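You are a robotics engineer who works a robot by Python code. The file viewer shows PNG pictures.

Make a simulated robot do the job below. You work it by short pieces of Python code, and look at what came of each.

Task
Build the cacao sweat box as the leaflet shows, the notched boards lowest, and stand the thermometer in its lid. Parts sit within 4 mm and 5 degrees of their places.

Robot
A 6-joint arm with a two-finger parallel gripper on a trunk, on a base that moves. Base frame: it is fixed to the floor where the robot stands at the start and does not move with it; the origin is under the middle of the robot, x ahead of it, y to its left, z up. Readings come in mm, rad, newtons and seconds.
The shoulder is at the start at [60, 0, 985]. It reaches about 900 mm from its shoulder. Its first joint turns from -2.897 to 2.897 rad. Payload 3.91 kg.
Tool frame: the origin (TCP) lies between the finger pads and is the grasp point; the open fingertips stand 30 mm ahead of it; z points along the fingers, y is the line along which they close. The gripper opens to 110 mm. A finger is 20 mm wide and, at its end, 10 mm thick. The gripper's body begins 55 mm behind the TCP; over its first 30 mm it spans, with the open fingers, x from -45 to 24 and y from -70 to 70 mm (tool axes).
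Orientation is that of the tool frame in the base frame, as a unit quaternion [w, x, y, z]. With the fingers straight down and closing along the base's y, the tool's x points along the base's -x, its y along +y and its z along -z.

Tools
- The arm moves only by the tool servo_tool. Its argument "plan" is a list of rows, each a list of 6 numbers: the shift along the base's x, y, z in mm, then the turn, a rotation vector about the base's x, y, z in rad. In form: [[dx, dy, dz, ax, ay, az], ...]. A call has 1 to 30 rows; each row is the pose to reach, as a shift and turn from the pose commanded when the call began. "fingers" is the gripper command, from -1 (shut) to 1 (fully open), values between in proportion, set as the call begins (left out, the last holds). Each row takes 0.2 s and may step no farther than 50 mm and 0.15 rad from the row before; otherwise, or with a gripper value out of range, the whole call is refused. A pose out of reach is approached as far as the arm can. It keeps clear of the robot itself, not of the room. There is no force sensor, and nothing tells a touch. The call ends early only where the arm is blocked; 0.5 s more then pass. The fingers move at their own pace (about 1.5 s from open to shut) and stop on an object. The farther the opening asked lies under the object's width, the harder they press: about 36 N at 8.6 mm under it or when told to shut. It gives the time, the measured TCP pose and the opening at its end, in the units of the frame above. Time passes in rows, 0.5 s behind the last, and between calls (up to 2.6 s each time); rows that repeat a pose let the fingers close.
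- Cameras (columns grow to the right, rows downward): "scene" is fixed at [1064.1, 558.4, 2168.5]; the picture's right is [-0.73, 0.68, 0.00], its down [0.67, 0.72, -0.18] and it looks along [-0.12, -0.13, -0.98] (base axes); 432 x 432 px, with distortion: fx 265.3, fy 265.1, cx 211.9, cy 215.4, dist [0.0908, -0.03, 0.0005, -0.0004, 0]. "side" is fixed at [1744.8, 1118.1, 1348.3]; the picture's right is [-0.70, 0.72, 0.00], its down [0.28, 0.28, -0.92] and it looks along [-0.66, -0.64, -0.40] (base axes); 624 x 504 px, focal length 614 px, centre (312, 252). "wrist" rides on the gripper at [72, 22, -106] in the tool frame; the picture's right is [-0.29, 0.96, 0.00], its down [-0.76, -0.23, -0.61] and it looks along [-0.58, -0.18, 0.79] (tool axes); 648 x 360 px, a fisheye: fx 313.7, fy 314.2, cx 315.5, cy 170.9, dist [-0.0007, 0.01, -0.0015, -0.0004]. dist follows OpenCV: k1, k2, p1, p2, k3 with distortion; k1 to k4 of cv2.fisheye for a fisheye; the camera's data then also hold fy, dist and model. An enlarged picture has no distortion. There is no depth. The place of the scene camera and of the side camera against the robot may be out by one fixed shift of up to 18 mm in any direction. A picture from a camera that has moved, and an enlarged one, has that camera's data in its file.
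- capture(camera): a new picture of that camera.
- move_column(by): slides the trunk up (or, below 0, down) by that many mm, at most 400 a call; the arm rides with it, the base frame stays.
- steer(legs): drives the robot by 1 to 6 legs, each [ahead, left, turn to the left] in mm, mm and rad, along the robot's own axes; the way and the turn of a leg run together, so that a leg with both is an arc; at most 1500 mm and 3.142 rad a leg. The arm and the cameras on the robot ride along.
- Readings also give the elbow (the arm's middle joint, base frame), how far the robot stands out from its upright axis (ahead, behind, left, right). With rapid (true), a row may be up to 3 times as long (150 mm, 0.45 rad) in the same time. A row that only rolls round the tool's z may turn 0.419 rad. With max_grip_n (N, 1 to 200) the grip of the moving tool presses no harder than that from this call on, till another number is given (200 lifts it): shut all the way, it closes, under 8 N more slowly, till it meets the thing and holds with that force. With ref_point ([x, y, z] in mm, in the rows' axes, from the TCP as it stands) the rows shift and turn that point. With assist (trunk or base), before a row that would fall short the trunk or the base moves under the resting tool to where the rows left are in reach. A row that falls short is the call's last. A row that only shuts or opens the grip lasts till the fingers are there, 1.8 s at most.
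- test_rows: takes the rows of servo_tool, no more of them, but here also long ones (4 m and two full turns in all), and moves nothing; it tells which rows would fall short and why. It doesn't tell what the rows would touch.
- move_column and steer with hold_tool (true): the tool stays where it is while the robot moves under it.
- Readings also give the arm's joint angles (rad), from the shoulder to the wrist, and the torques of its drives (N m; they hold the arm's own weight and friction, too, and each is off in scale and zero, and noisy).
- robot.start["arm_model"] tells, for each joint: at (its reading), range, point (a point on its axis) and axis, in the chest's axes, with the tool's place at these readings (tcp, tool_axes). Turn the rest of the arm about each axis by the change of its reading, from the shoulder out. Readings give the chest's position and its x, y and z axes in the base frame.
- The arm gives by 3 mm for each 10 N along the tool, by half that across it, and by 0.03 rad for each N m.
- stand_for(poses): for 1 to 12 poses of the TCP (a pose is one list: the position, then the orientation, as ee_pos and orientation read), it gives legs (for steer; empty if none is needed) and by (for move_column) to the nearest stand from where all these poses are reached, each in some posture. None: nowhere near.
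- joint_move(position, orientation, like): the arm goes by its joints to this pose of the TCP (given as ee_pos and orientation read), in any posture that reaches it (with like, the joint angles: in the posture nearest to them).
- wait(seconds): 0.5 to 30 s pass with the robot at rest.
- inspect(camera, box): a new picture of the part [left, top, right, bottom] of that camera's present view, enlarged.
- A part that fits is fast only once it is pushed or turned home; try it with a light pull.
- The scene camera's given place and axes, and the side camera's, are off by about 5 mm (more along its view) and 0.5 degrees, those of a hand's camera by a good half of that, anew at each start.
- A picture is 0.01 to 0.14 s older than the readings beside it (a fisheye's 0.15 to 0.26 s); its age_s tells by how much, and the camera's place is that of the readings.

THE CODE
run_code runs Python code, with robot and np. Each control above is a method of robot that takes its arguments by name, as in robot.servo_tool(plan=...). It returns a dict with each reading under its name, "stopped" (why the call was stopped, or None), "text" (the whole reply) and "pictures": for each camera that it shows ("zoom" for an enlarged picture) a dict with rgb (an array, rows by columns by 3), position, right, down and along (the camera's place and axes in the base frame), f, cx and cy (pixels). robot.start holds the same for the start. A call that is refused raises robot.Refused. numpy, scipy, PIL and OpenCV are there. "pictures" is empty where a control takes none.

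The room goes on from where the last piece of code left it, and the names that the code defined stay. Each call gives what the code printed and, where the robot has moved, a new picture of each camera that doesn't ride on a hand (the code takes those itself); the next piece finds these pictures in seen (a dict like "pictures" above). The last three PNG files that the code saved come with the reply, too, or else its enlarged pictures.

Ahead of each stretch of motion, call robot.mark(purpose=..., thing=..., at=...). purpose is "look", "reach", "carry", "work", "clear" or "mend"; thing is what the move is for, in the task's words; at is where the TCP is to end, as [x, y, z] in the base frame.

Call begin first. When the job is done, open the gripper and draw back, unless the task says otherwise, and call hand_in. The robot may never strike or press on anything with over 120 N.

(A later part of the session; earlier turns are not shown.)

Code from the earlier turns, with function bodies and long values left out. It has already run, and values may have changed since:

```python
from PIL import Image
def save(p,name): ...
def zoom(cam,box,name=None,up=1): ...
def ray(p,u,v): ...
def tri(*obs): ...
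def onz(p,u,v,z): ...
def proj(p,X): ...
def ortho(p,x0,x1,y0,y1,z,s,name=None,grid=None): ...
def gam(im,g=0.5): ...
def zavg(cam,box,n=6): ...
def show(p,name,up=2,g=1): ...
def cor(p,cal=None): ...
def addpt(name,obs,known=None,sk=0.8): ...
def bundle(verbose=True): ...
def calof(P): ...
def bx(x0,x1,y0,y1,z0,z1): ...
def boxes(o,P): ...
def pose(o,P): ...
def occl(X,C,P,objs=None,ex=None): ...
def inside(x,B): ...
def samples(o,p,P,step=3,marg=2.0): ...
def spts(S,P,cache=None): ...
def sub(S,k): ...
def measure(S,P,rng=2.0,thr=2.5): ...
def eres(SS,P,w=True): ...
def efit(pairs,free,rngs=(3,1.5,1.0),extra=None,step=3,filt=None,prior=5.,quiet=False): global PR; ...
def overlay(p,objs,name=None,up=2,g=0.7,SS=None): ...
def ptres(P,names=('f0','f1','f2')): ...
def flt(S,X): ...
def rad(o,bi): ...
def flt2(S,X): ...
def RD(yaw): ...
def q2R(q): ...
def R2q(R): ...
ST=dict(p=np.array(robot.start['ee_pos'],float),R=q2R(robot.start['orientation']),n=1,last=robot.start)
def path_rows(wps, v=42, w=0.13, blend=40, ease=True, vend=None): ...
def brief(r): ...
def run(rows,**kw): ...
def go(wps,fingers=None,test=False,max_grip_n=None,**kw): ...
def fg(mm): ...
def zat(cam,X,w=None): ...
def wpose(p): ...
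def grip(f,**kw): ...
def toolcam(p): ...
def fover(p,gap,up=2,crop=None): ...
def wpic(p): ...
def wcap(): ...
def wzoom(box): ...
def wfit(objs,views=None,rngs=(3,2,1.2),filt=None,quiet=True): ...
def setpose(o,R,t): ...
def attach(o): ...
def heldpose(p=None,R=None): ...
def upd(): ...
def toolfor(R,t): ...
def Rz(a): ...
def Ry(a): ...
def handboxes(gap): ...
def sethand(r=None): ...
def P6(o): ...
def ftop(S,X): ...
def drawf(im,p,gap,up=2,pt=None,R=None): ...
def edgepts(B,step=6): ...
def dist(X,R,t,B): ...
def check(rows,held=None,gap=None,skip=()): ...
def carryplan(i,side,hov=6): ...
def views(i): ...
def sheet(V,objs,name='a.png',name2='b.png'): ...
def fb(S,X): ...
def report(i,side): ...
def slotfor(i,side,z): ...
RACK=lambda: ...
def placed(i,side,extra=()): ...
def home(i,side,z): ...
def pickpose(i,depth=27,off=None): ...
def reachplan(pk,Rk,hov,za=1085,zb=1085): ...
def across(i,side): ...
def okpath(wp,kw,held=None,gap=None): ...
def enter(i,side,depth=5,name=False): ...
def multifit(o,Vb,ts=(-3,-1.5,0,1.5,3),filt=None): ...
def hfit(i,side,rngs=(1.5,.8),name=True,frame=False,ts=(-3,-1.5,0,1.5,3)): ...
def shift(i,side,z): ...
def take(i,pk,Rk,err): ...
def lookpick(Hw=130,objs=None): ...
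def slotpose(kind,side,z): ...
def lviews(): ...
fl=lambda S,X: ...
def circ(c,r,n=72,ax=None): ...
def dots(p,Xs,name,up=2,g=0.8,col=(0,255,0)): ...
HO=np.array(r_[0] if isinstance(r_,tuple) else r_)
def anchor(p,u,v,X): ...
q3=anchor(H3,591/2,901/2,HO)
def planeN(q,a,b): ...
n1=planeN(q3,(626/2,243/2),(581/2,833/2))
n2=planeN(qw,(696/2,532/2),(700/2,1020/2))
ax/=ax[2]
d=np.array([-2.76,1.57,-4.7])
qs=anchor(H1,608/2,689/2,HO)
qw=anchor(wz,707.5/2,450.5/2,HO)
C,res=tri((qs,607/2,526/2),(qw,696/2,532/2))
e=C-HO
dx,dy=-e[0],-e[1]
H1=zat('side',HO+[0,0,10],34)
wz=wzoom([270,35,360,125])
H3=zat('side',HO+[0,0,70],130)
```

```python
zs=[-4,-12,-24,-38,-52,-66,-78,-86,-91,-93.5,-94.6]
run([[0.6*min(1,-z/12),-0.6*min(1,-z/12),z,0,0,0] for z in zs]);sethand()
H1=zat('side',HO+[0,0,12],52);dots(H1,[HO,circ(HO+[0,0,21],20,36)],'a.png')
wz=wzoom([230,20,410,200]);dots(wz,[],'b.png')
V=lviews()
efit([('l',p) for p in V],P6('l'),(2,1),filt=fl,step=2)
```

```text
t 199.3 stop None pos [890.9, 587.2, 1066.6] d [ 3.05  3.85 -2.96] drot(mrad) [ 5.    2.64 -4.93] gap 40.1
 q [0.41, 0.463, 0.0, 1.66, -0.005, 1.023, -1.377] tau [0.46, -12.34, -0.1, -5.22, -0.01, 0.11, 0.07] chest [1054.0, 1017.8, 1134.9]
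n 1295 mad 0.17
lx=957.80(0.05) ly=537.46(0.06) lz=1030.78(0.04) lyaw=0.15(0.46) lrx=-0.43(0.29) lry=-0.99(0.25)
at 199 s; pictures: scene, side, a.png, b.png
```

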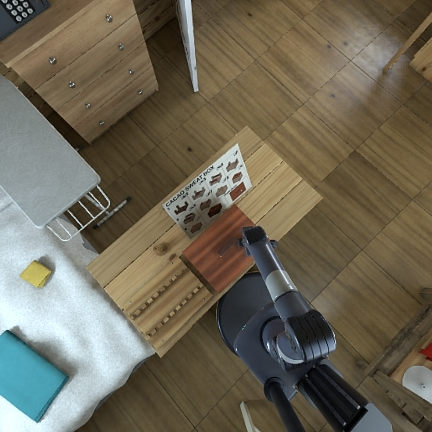

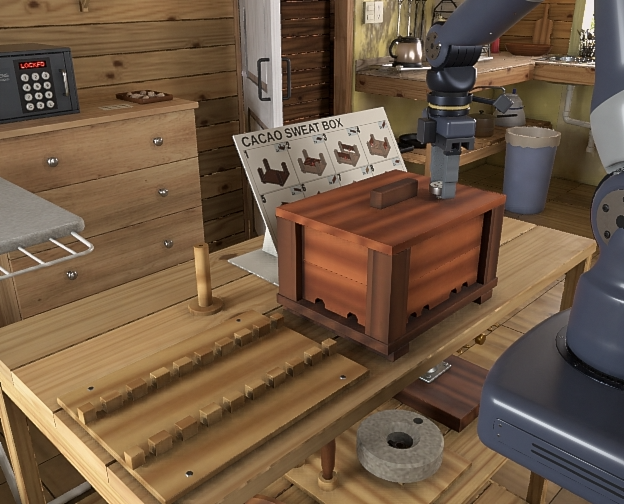

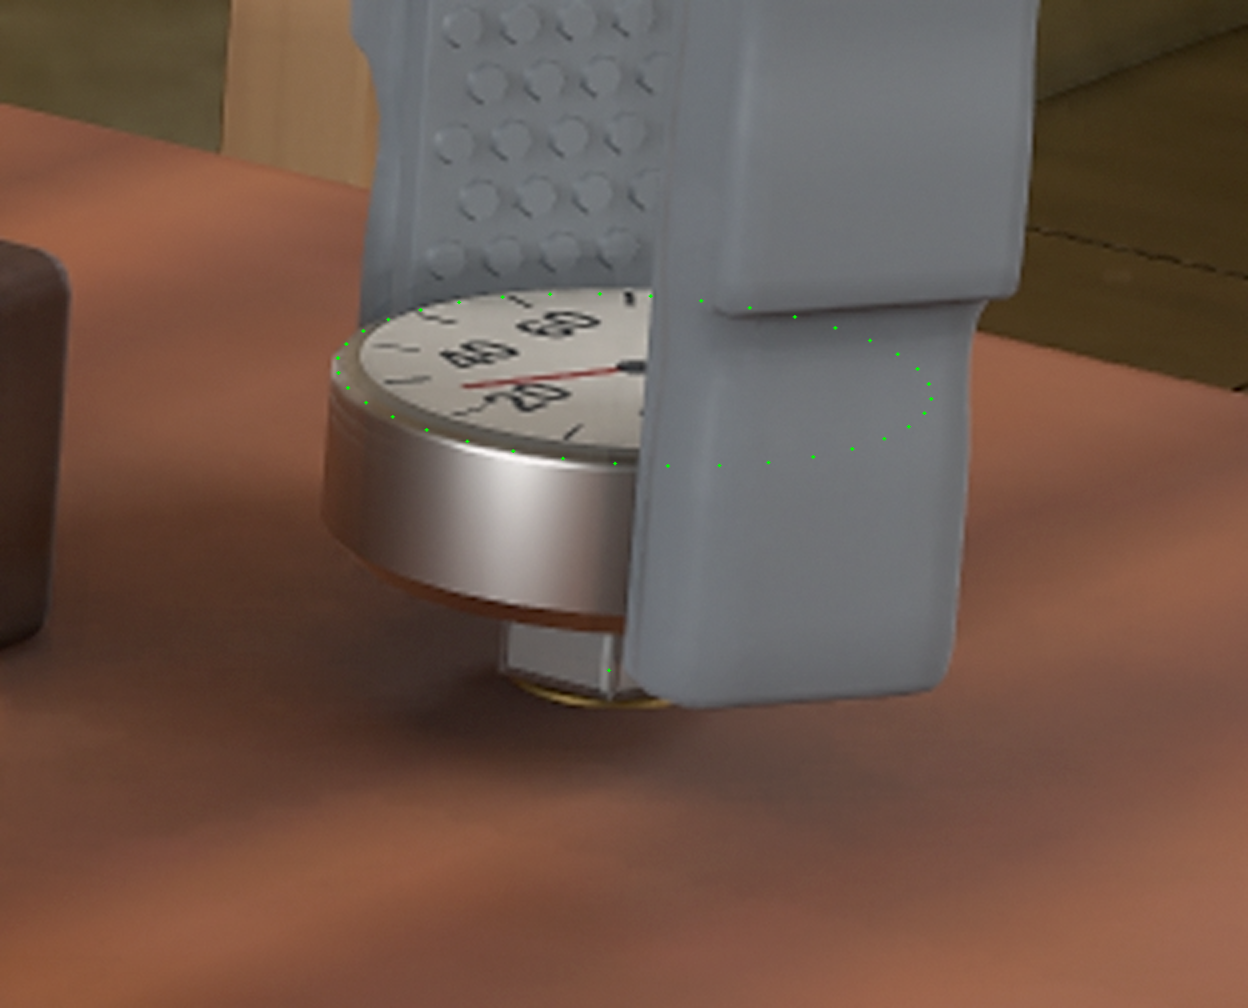

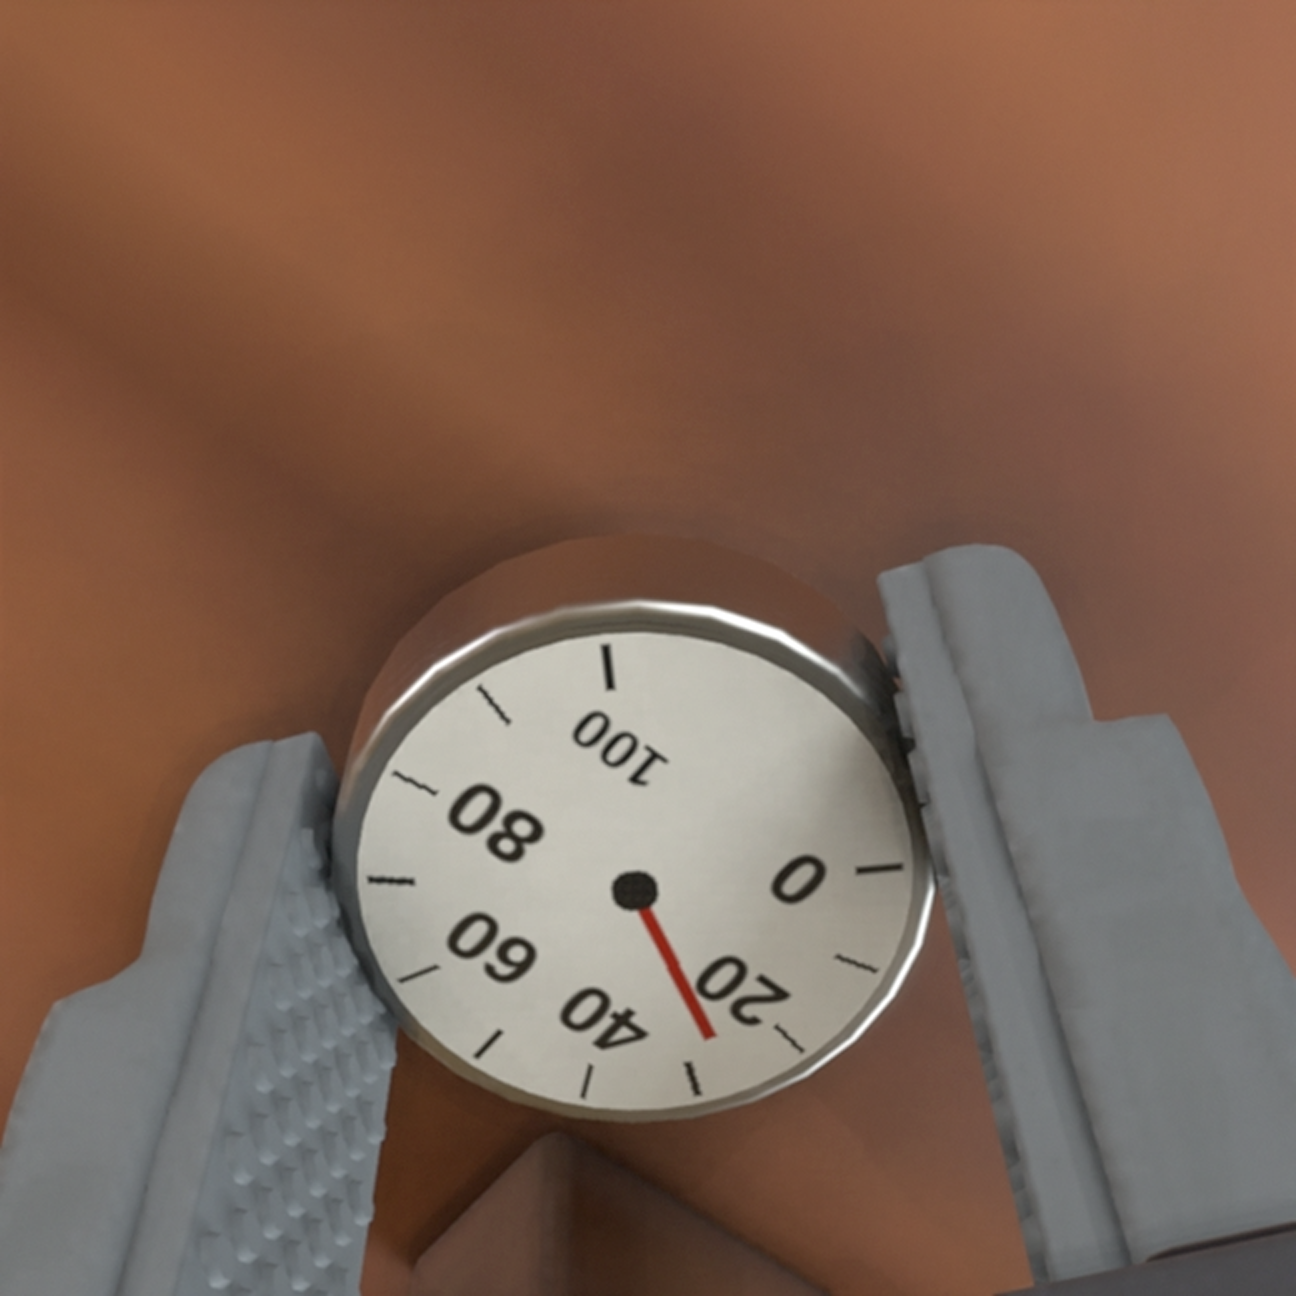

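```python
pe=ST['p']+[-70,60,150]
robot.mark(purpose='clear',thing='thermometer',at=[float(v) for v in pe])
run([[0,0,-0.8,0,0,0]],fingers=fg(62))
print(ST['last']['finger_gap'])
wp=[(ST['p']+[0,0,85],ST['R']),(pe,ST['R'])];kw=dict(blend=[35])
okpath(wp,kw,None,110)
H1=zat('side',HO+[0,0,12],52);dots(H1,[HO,circ(HO+[0,0,21],20,36)],'a.png')
wz=wzoom([230,20,410,200]);dots(wz,[],'b.png')
```

```text
t 200.1 stop None pos [892.3, 587.9, 1066.4] d [ 4.45  4.55 -2.36] drot(mrad) [-0.14  6.32 -3.03] gap 62.3
 q [0.407, 0.459, 0.0, 1.667, -0.009, 1.011, -1.37] tau [0.14, -12.2, -0.15, -4.73, -0.04, 0.08, 0.09] chest [1054.0, 1017.8, 1134.9]
62.3
7 every row is in reach
0:z1084 h13l | 1:z1113 h33l | 2:z1150 h59l | 3:z1178 h91l | 4:z1199 h124l | 5:z1213 h143l | 6:z1220 h154l
at 200 s; pictures: scene, side, a.png, b.png
```

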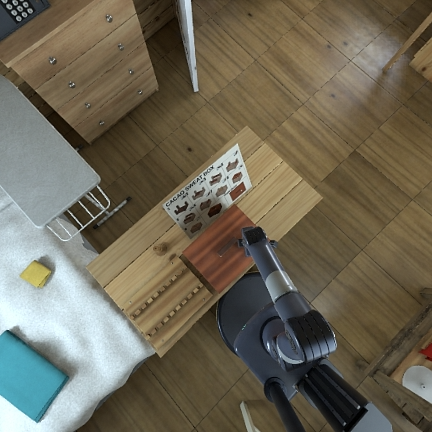

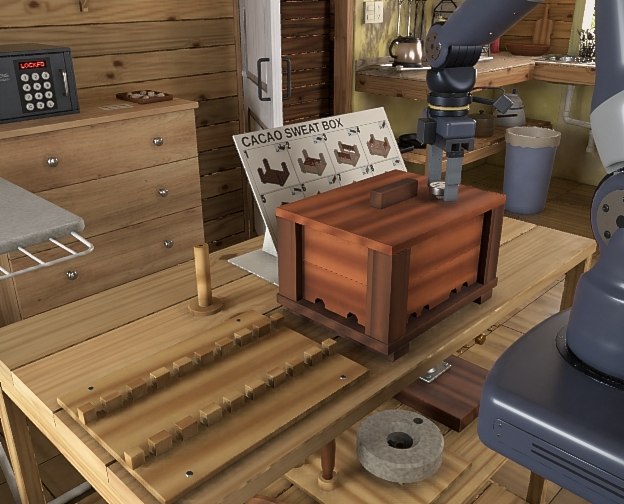

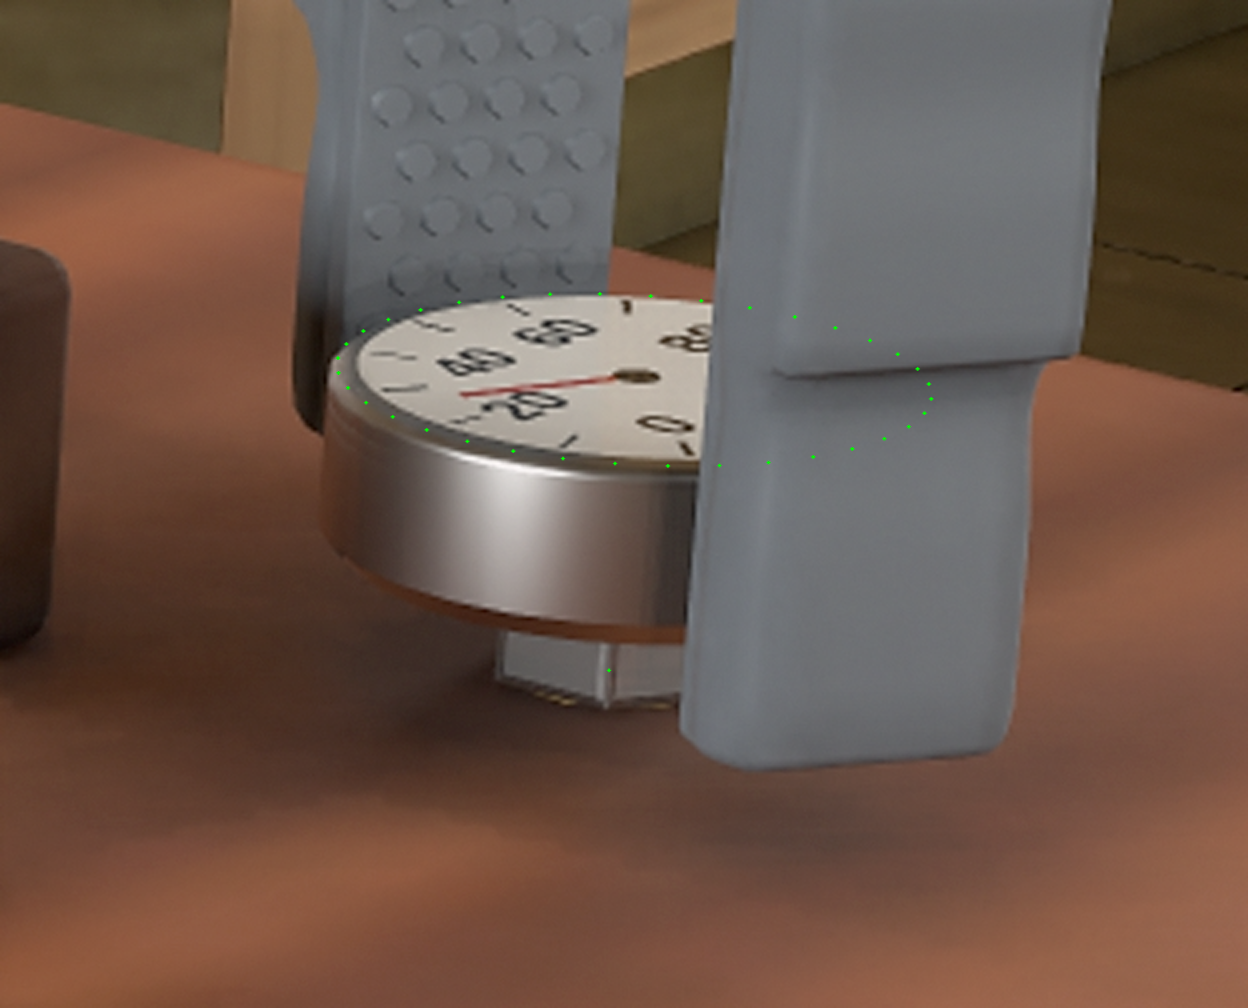

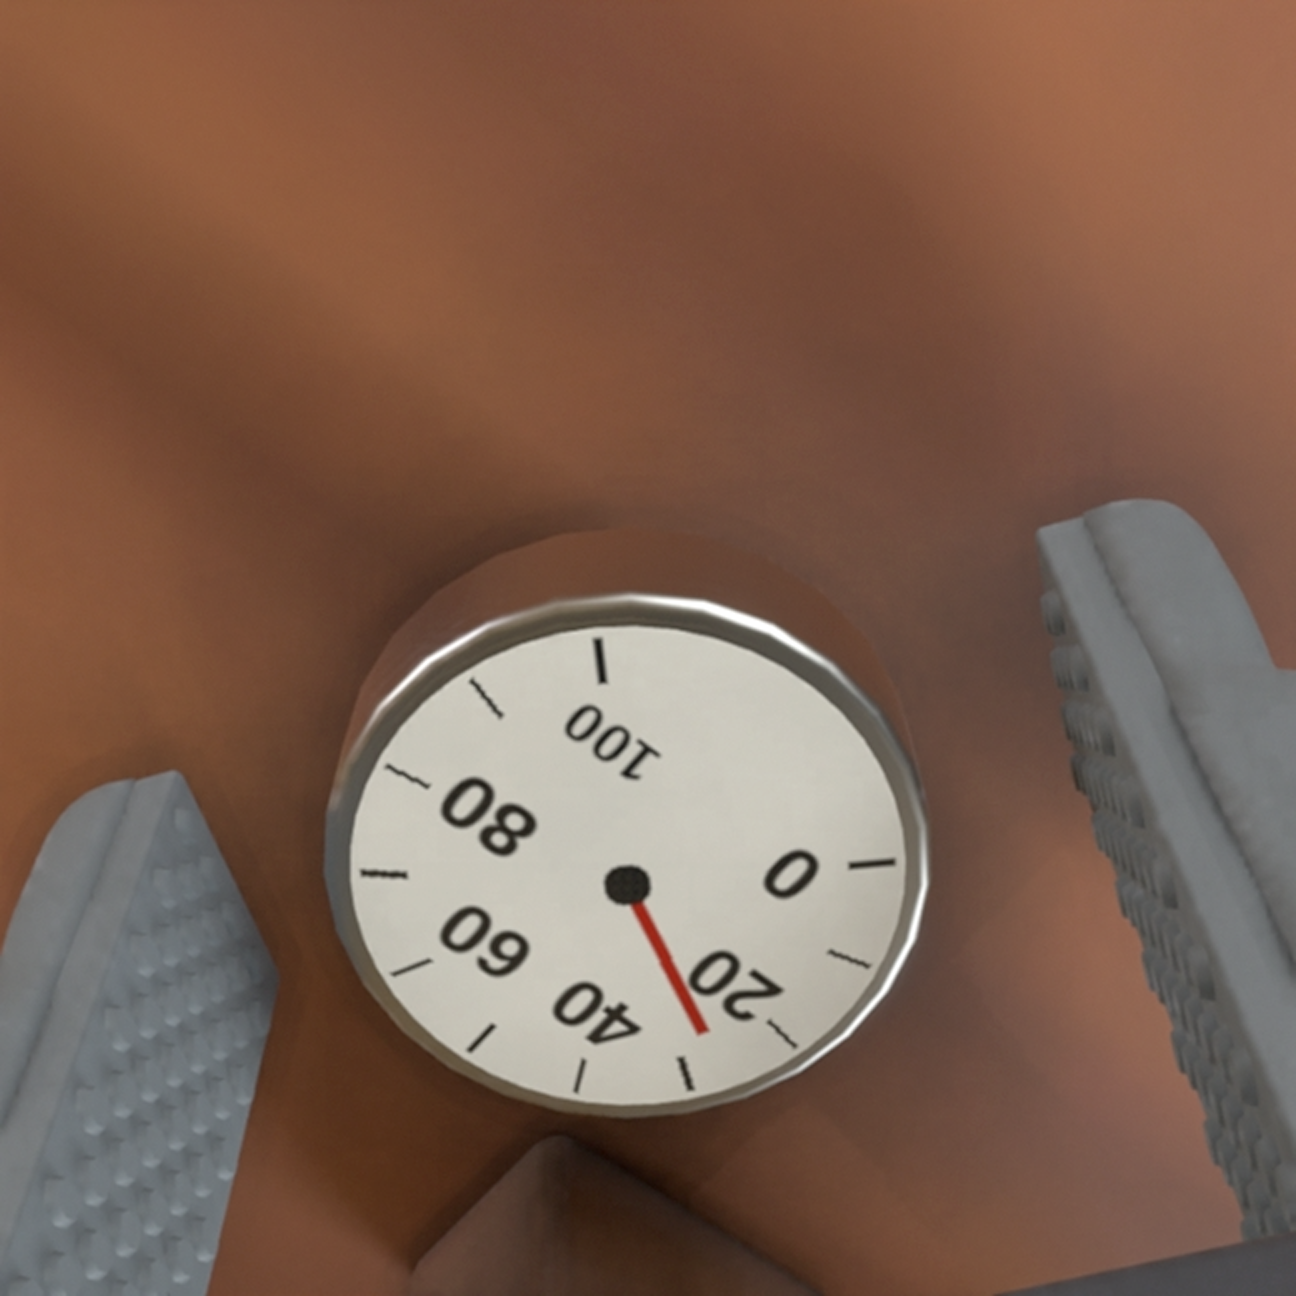

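```python
go(wp,fingers=1.0,**kw);sethand()
V=lviews()
efit([('l',p) for p in V],P6('l'),(2,1),filt=fl,step=2)
VF=[zat('side',np.array([957.4+sx*135,538+sy*100,z]),104) for sx,sy in((1,1),(1,-1),(-1,1)) for z in (900.,980.)]
efit([('f',p) for p in VF],['fx','fy','fyaw'],(2,1),step=2)
A=zat('side',np.array([957,538,960.]),290);overlay(A,[],'a.png',2)
B=zat('scene',np.array([930,470,1000.]),130);overlay(B,[],'b.png',2)
H1=zat('side',HO+[0,0,12],52);dots(H1,[circ(HO+[0,0,21],20,36)],'c.png')
```

```text
t 202.1 stop None pos [821.2, 645.4, 1218.0] d [ 3.35  2.05 -1.56] drot(mrad) [-2.64  5.   -4.93] gap 110.0
 q [0.641, 0.243, 0.0, 1.456, -0.003, 1.438, -1.607] tau [-0.64, -9.5, -0.08, -5.96, -0.11, 0.02, 0.14] chest [1054.0, 1018.1, 1134.9]
n 1455 mad 0.16
lx=957.81(0.05) ly=537.44(0.05) lz=1030.79(0.04) lyaw=0.18(0.41) lrx=-0.47(0.29) lry=-0.86(0.23)
n 1940 mad 0.11
fx=957.22(0.06) fy=537.80(0.04) fyaw=1.31(0.17)
at 202 s; pictures: scene, side, a.png, b.png, c.png
```

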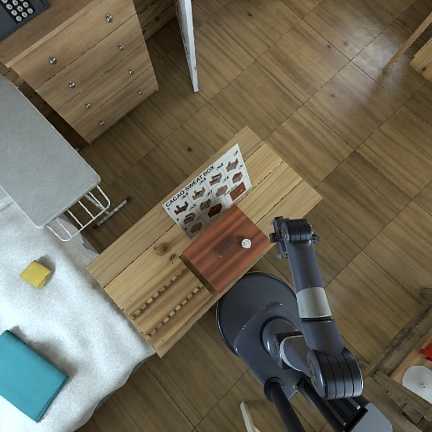

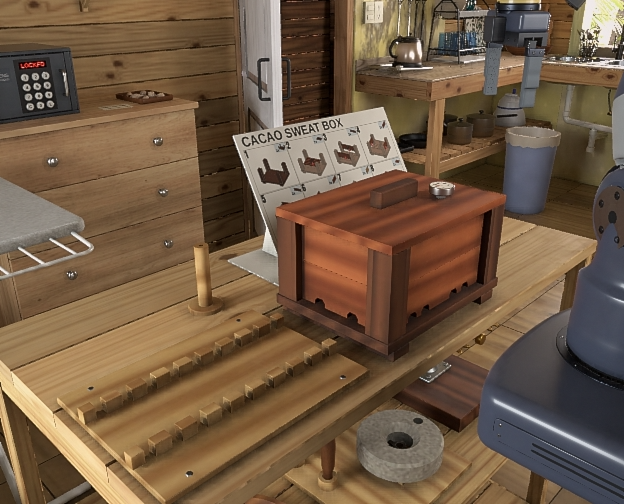

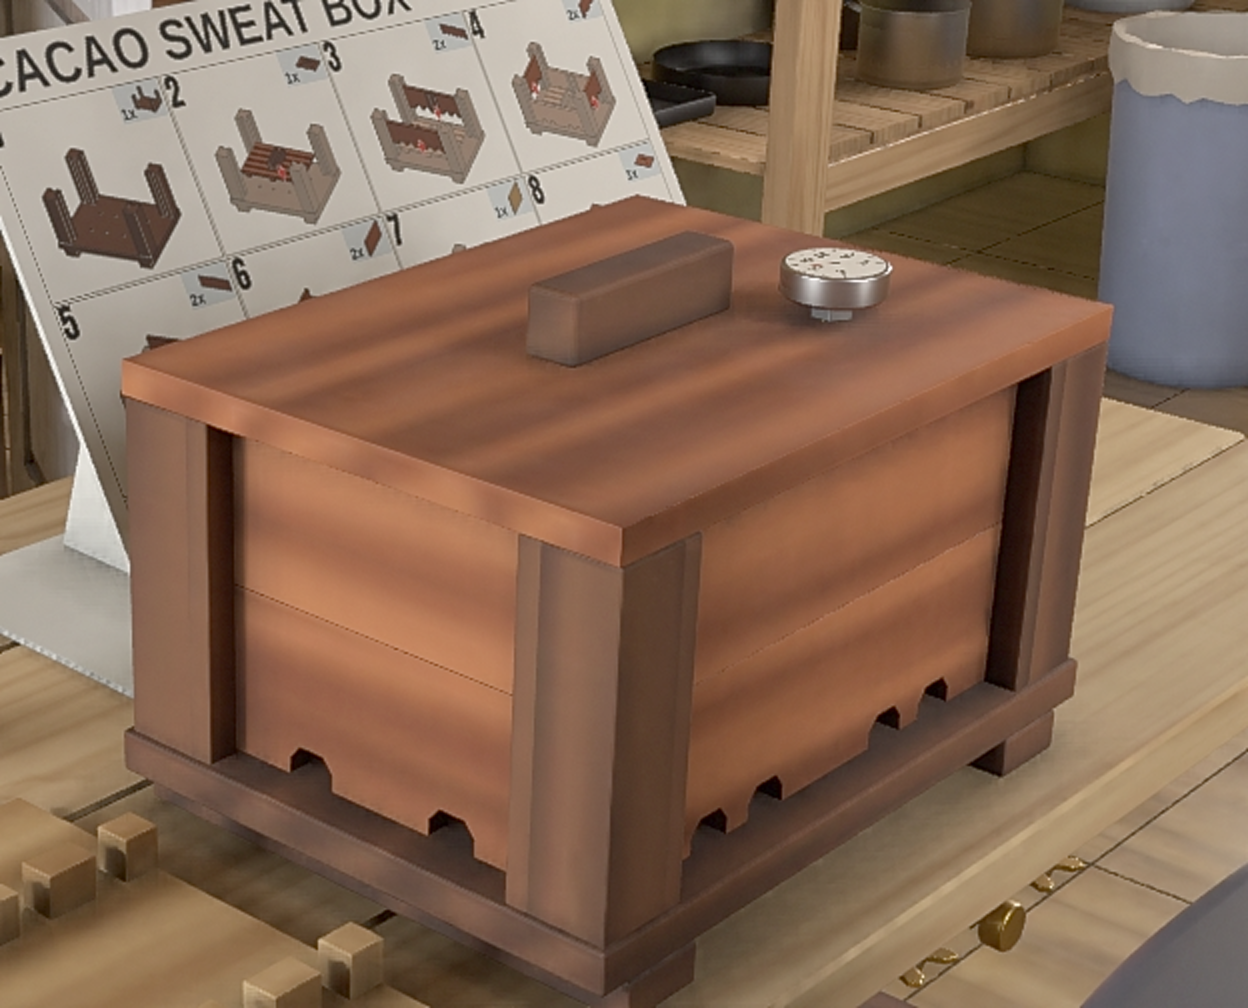

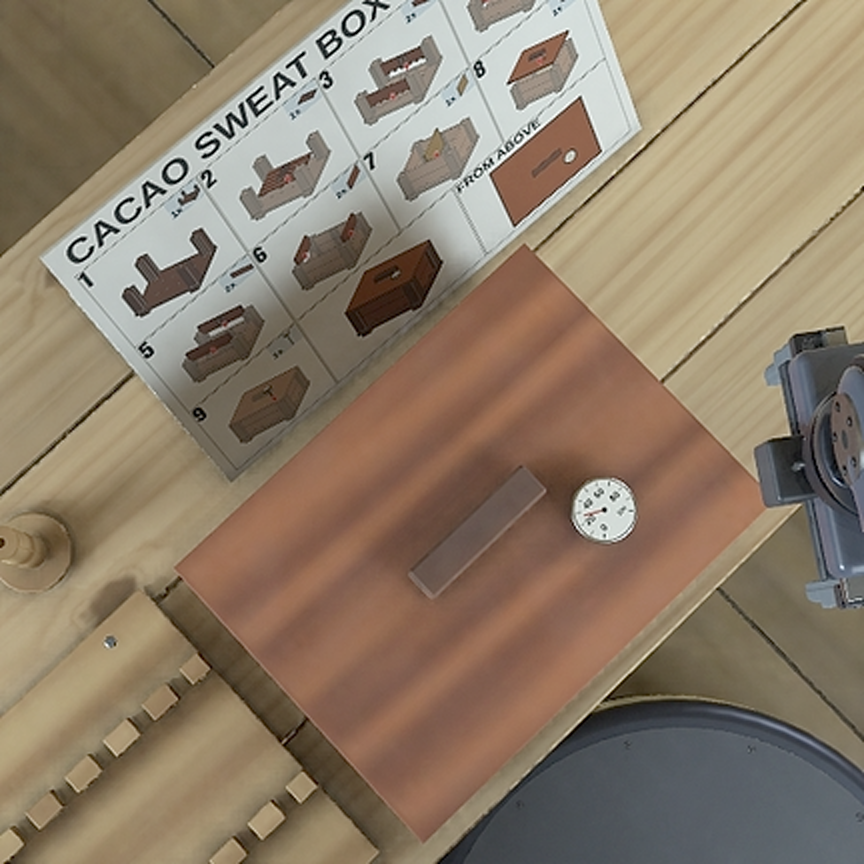

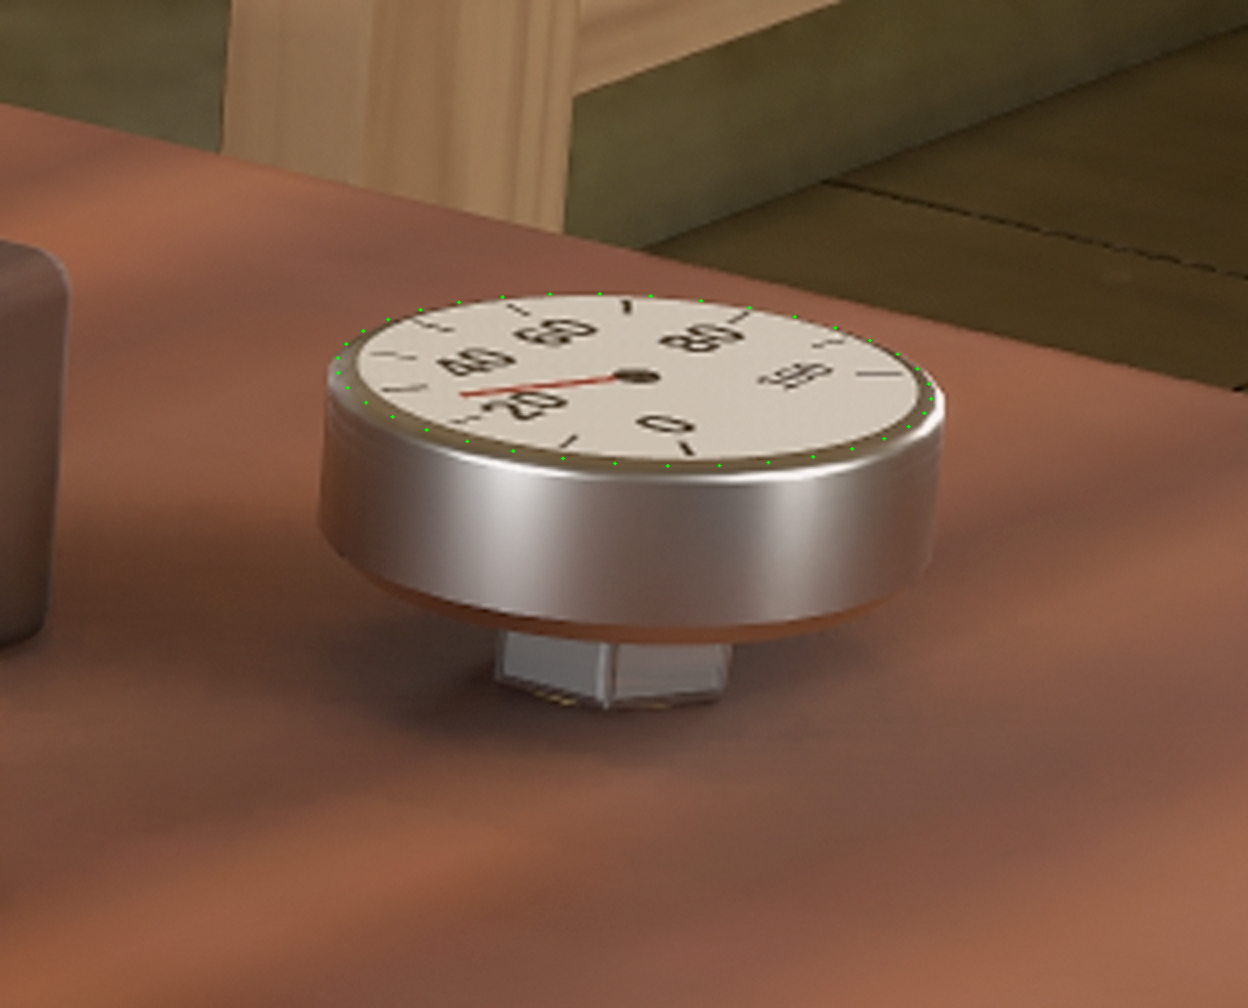

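```python
for cam,n in(('side','a.png'),('scene','b.png')):
    a=np.asarray(robot.start['pictures'][cam]['rgb']);b=np.asarray(robot.capture(camera=cam)['pictures'][cam]['rgb'])
    d=np.clip(np.abs(a.astype(float)-b).max(2)*3,0,255).astype(np.uint8)
    Image.fromarray(np.hstack([a,b,np.stack([d]*3,2)])).save(n)
```

```text
at 202 s; pictures: a.png, b.png
```

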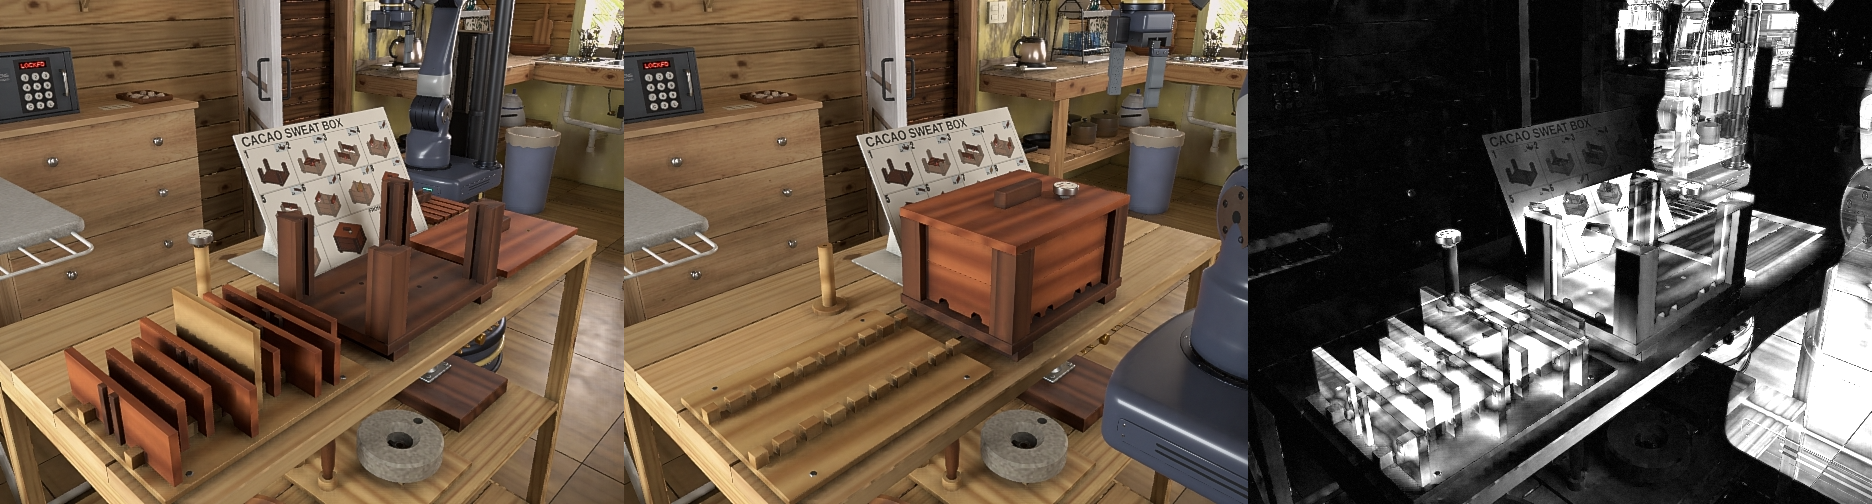

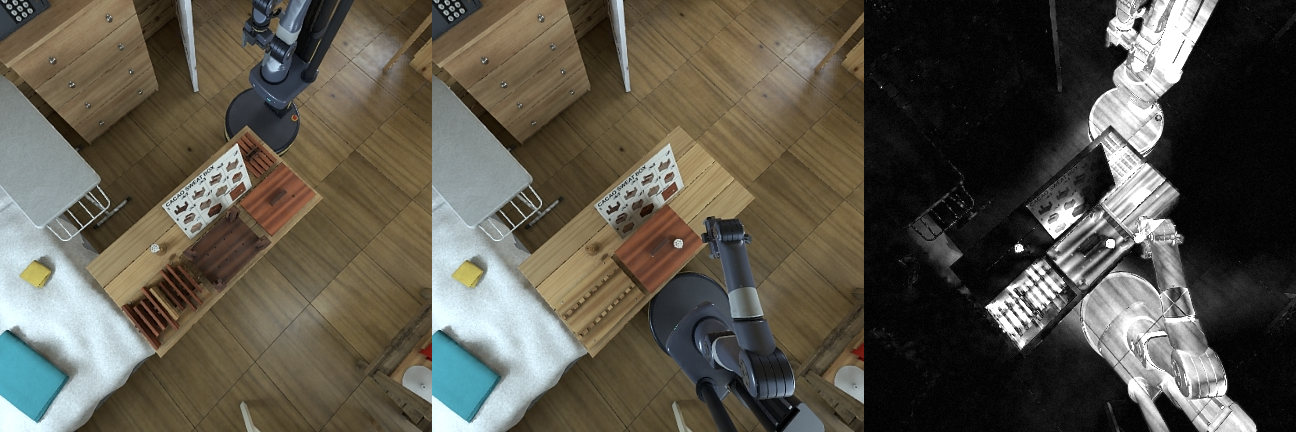

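Request:
hand_in()

```text
Handed in.
```

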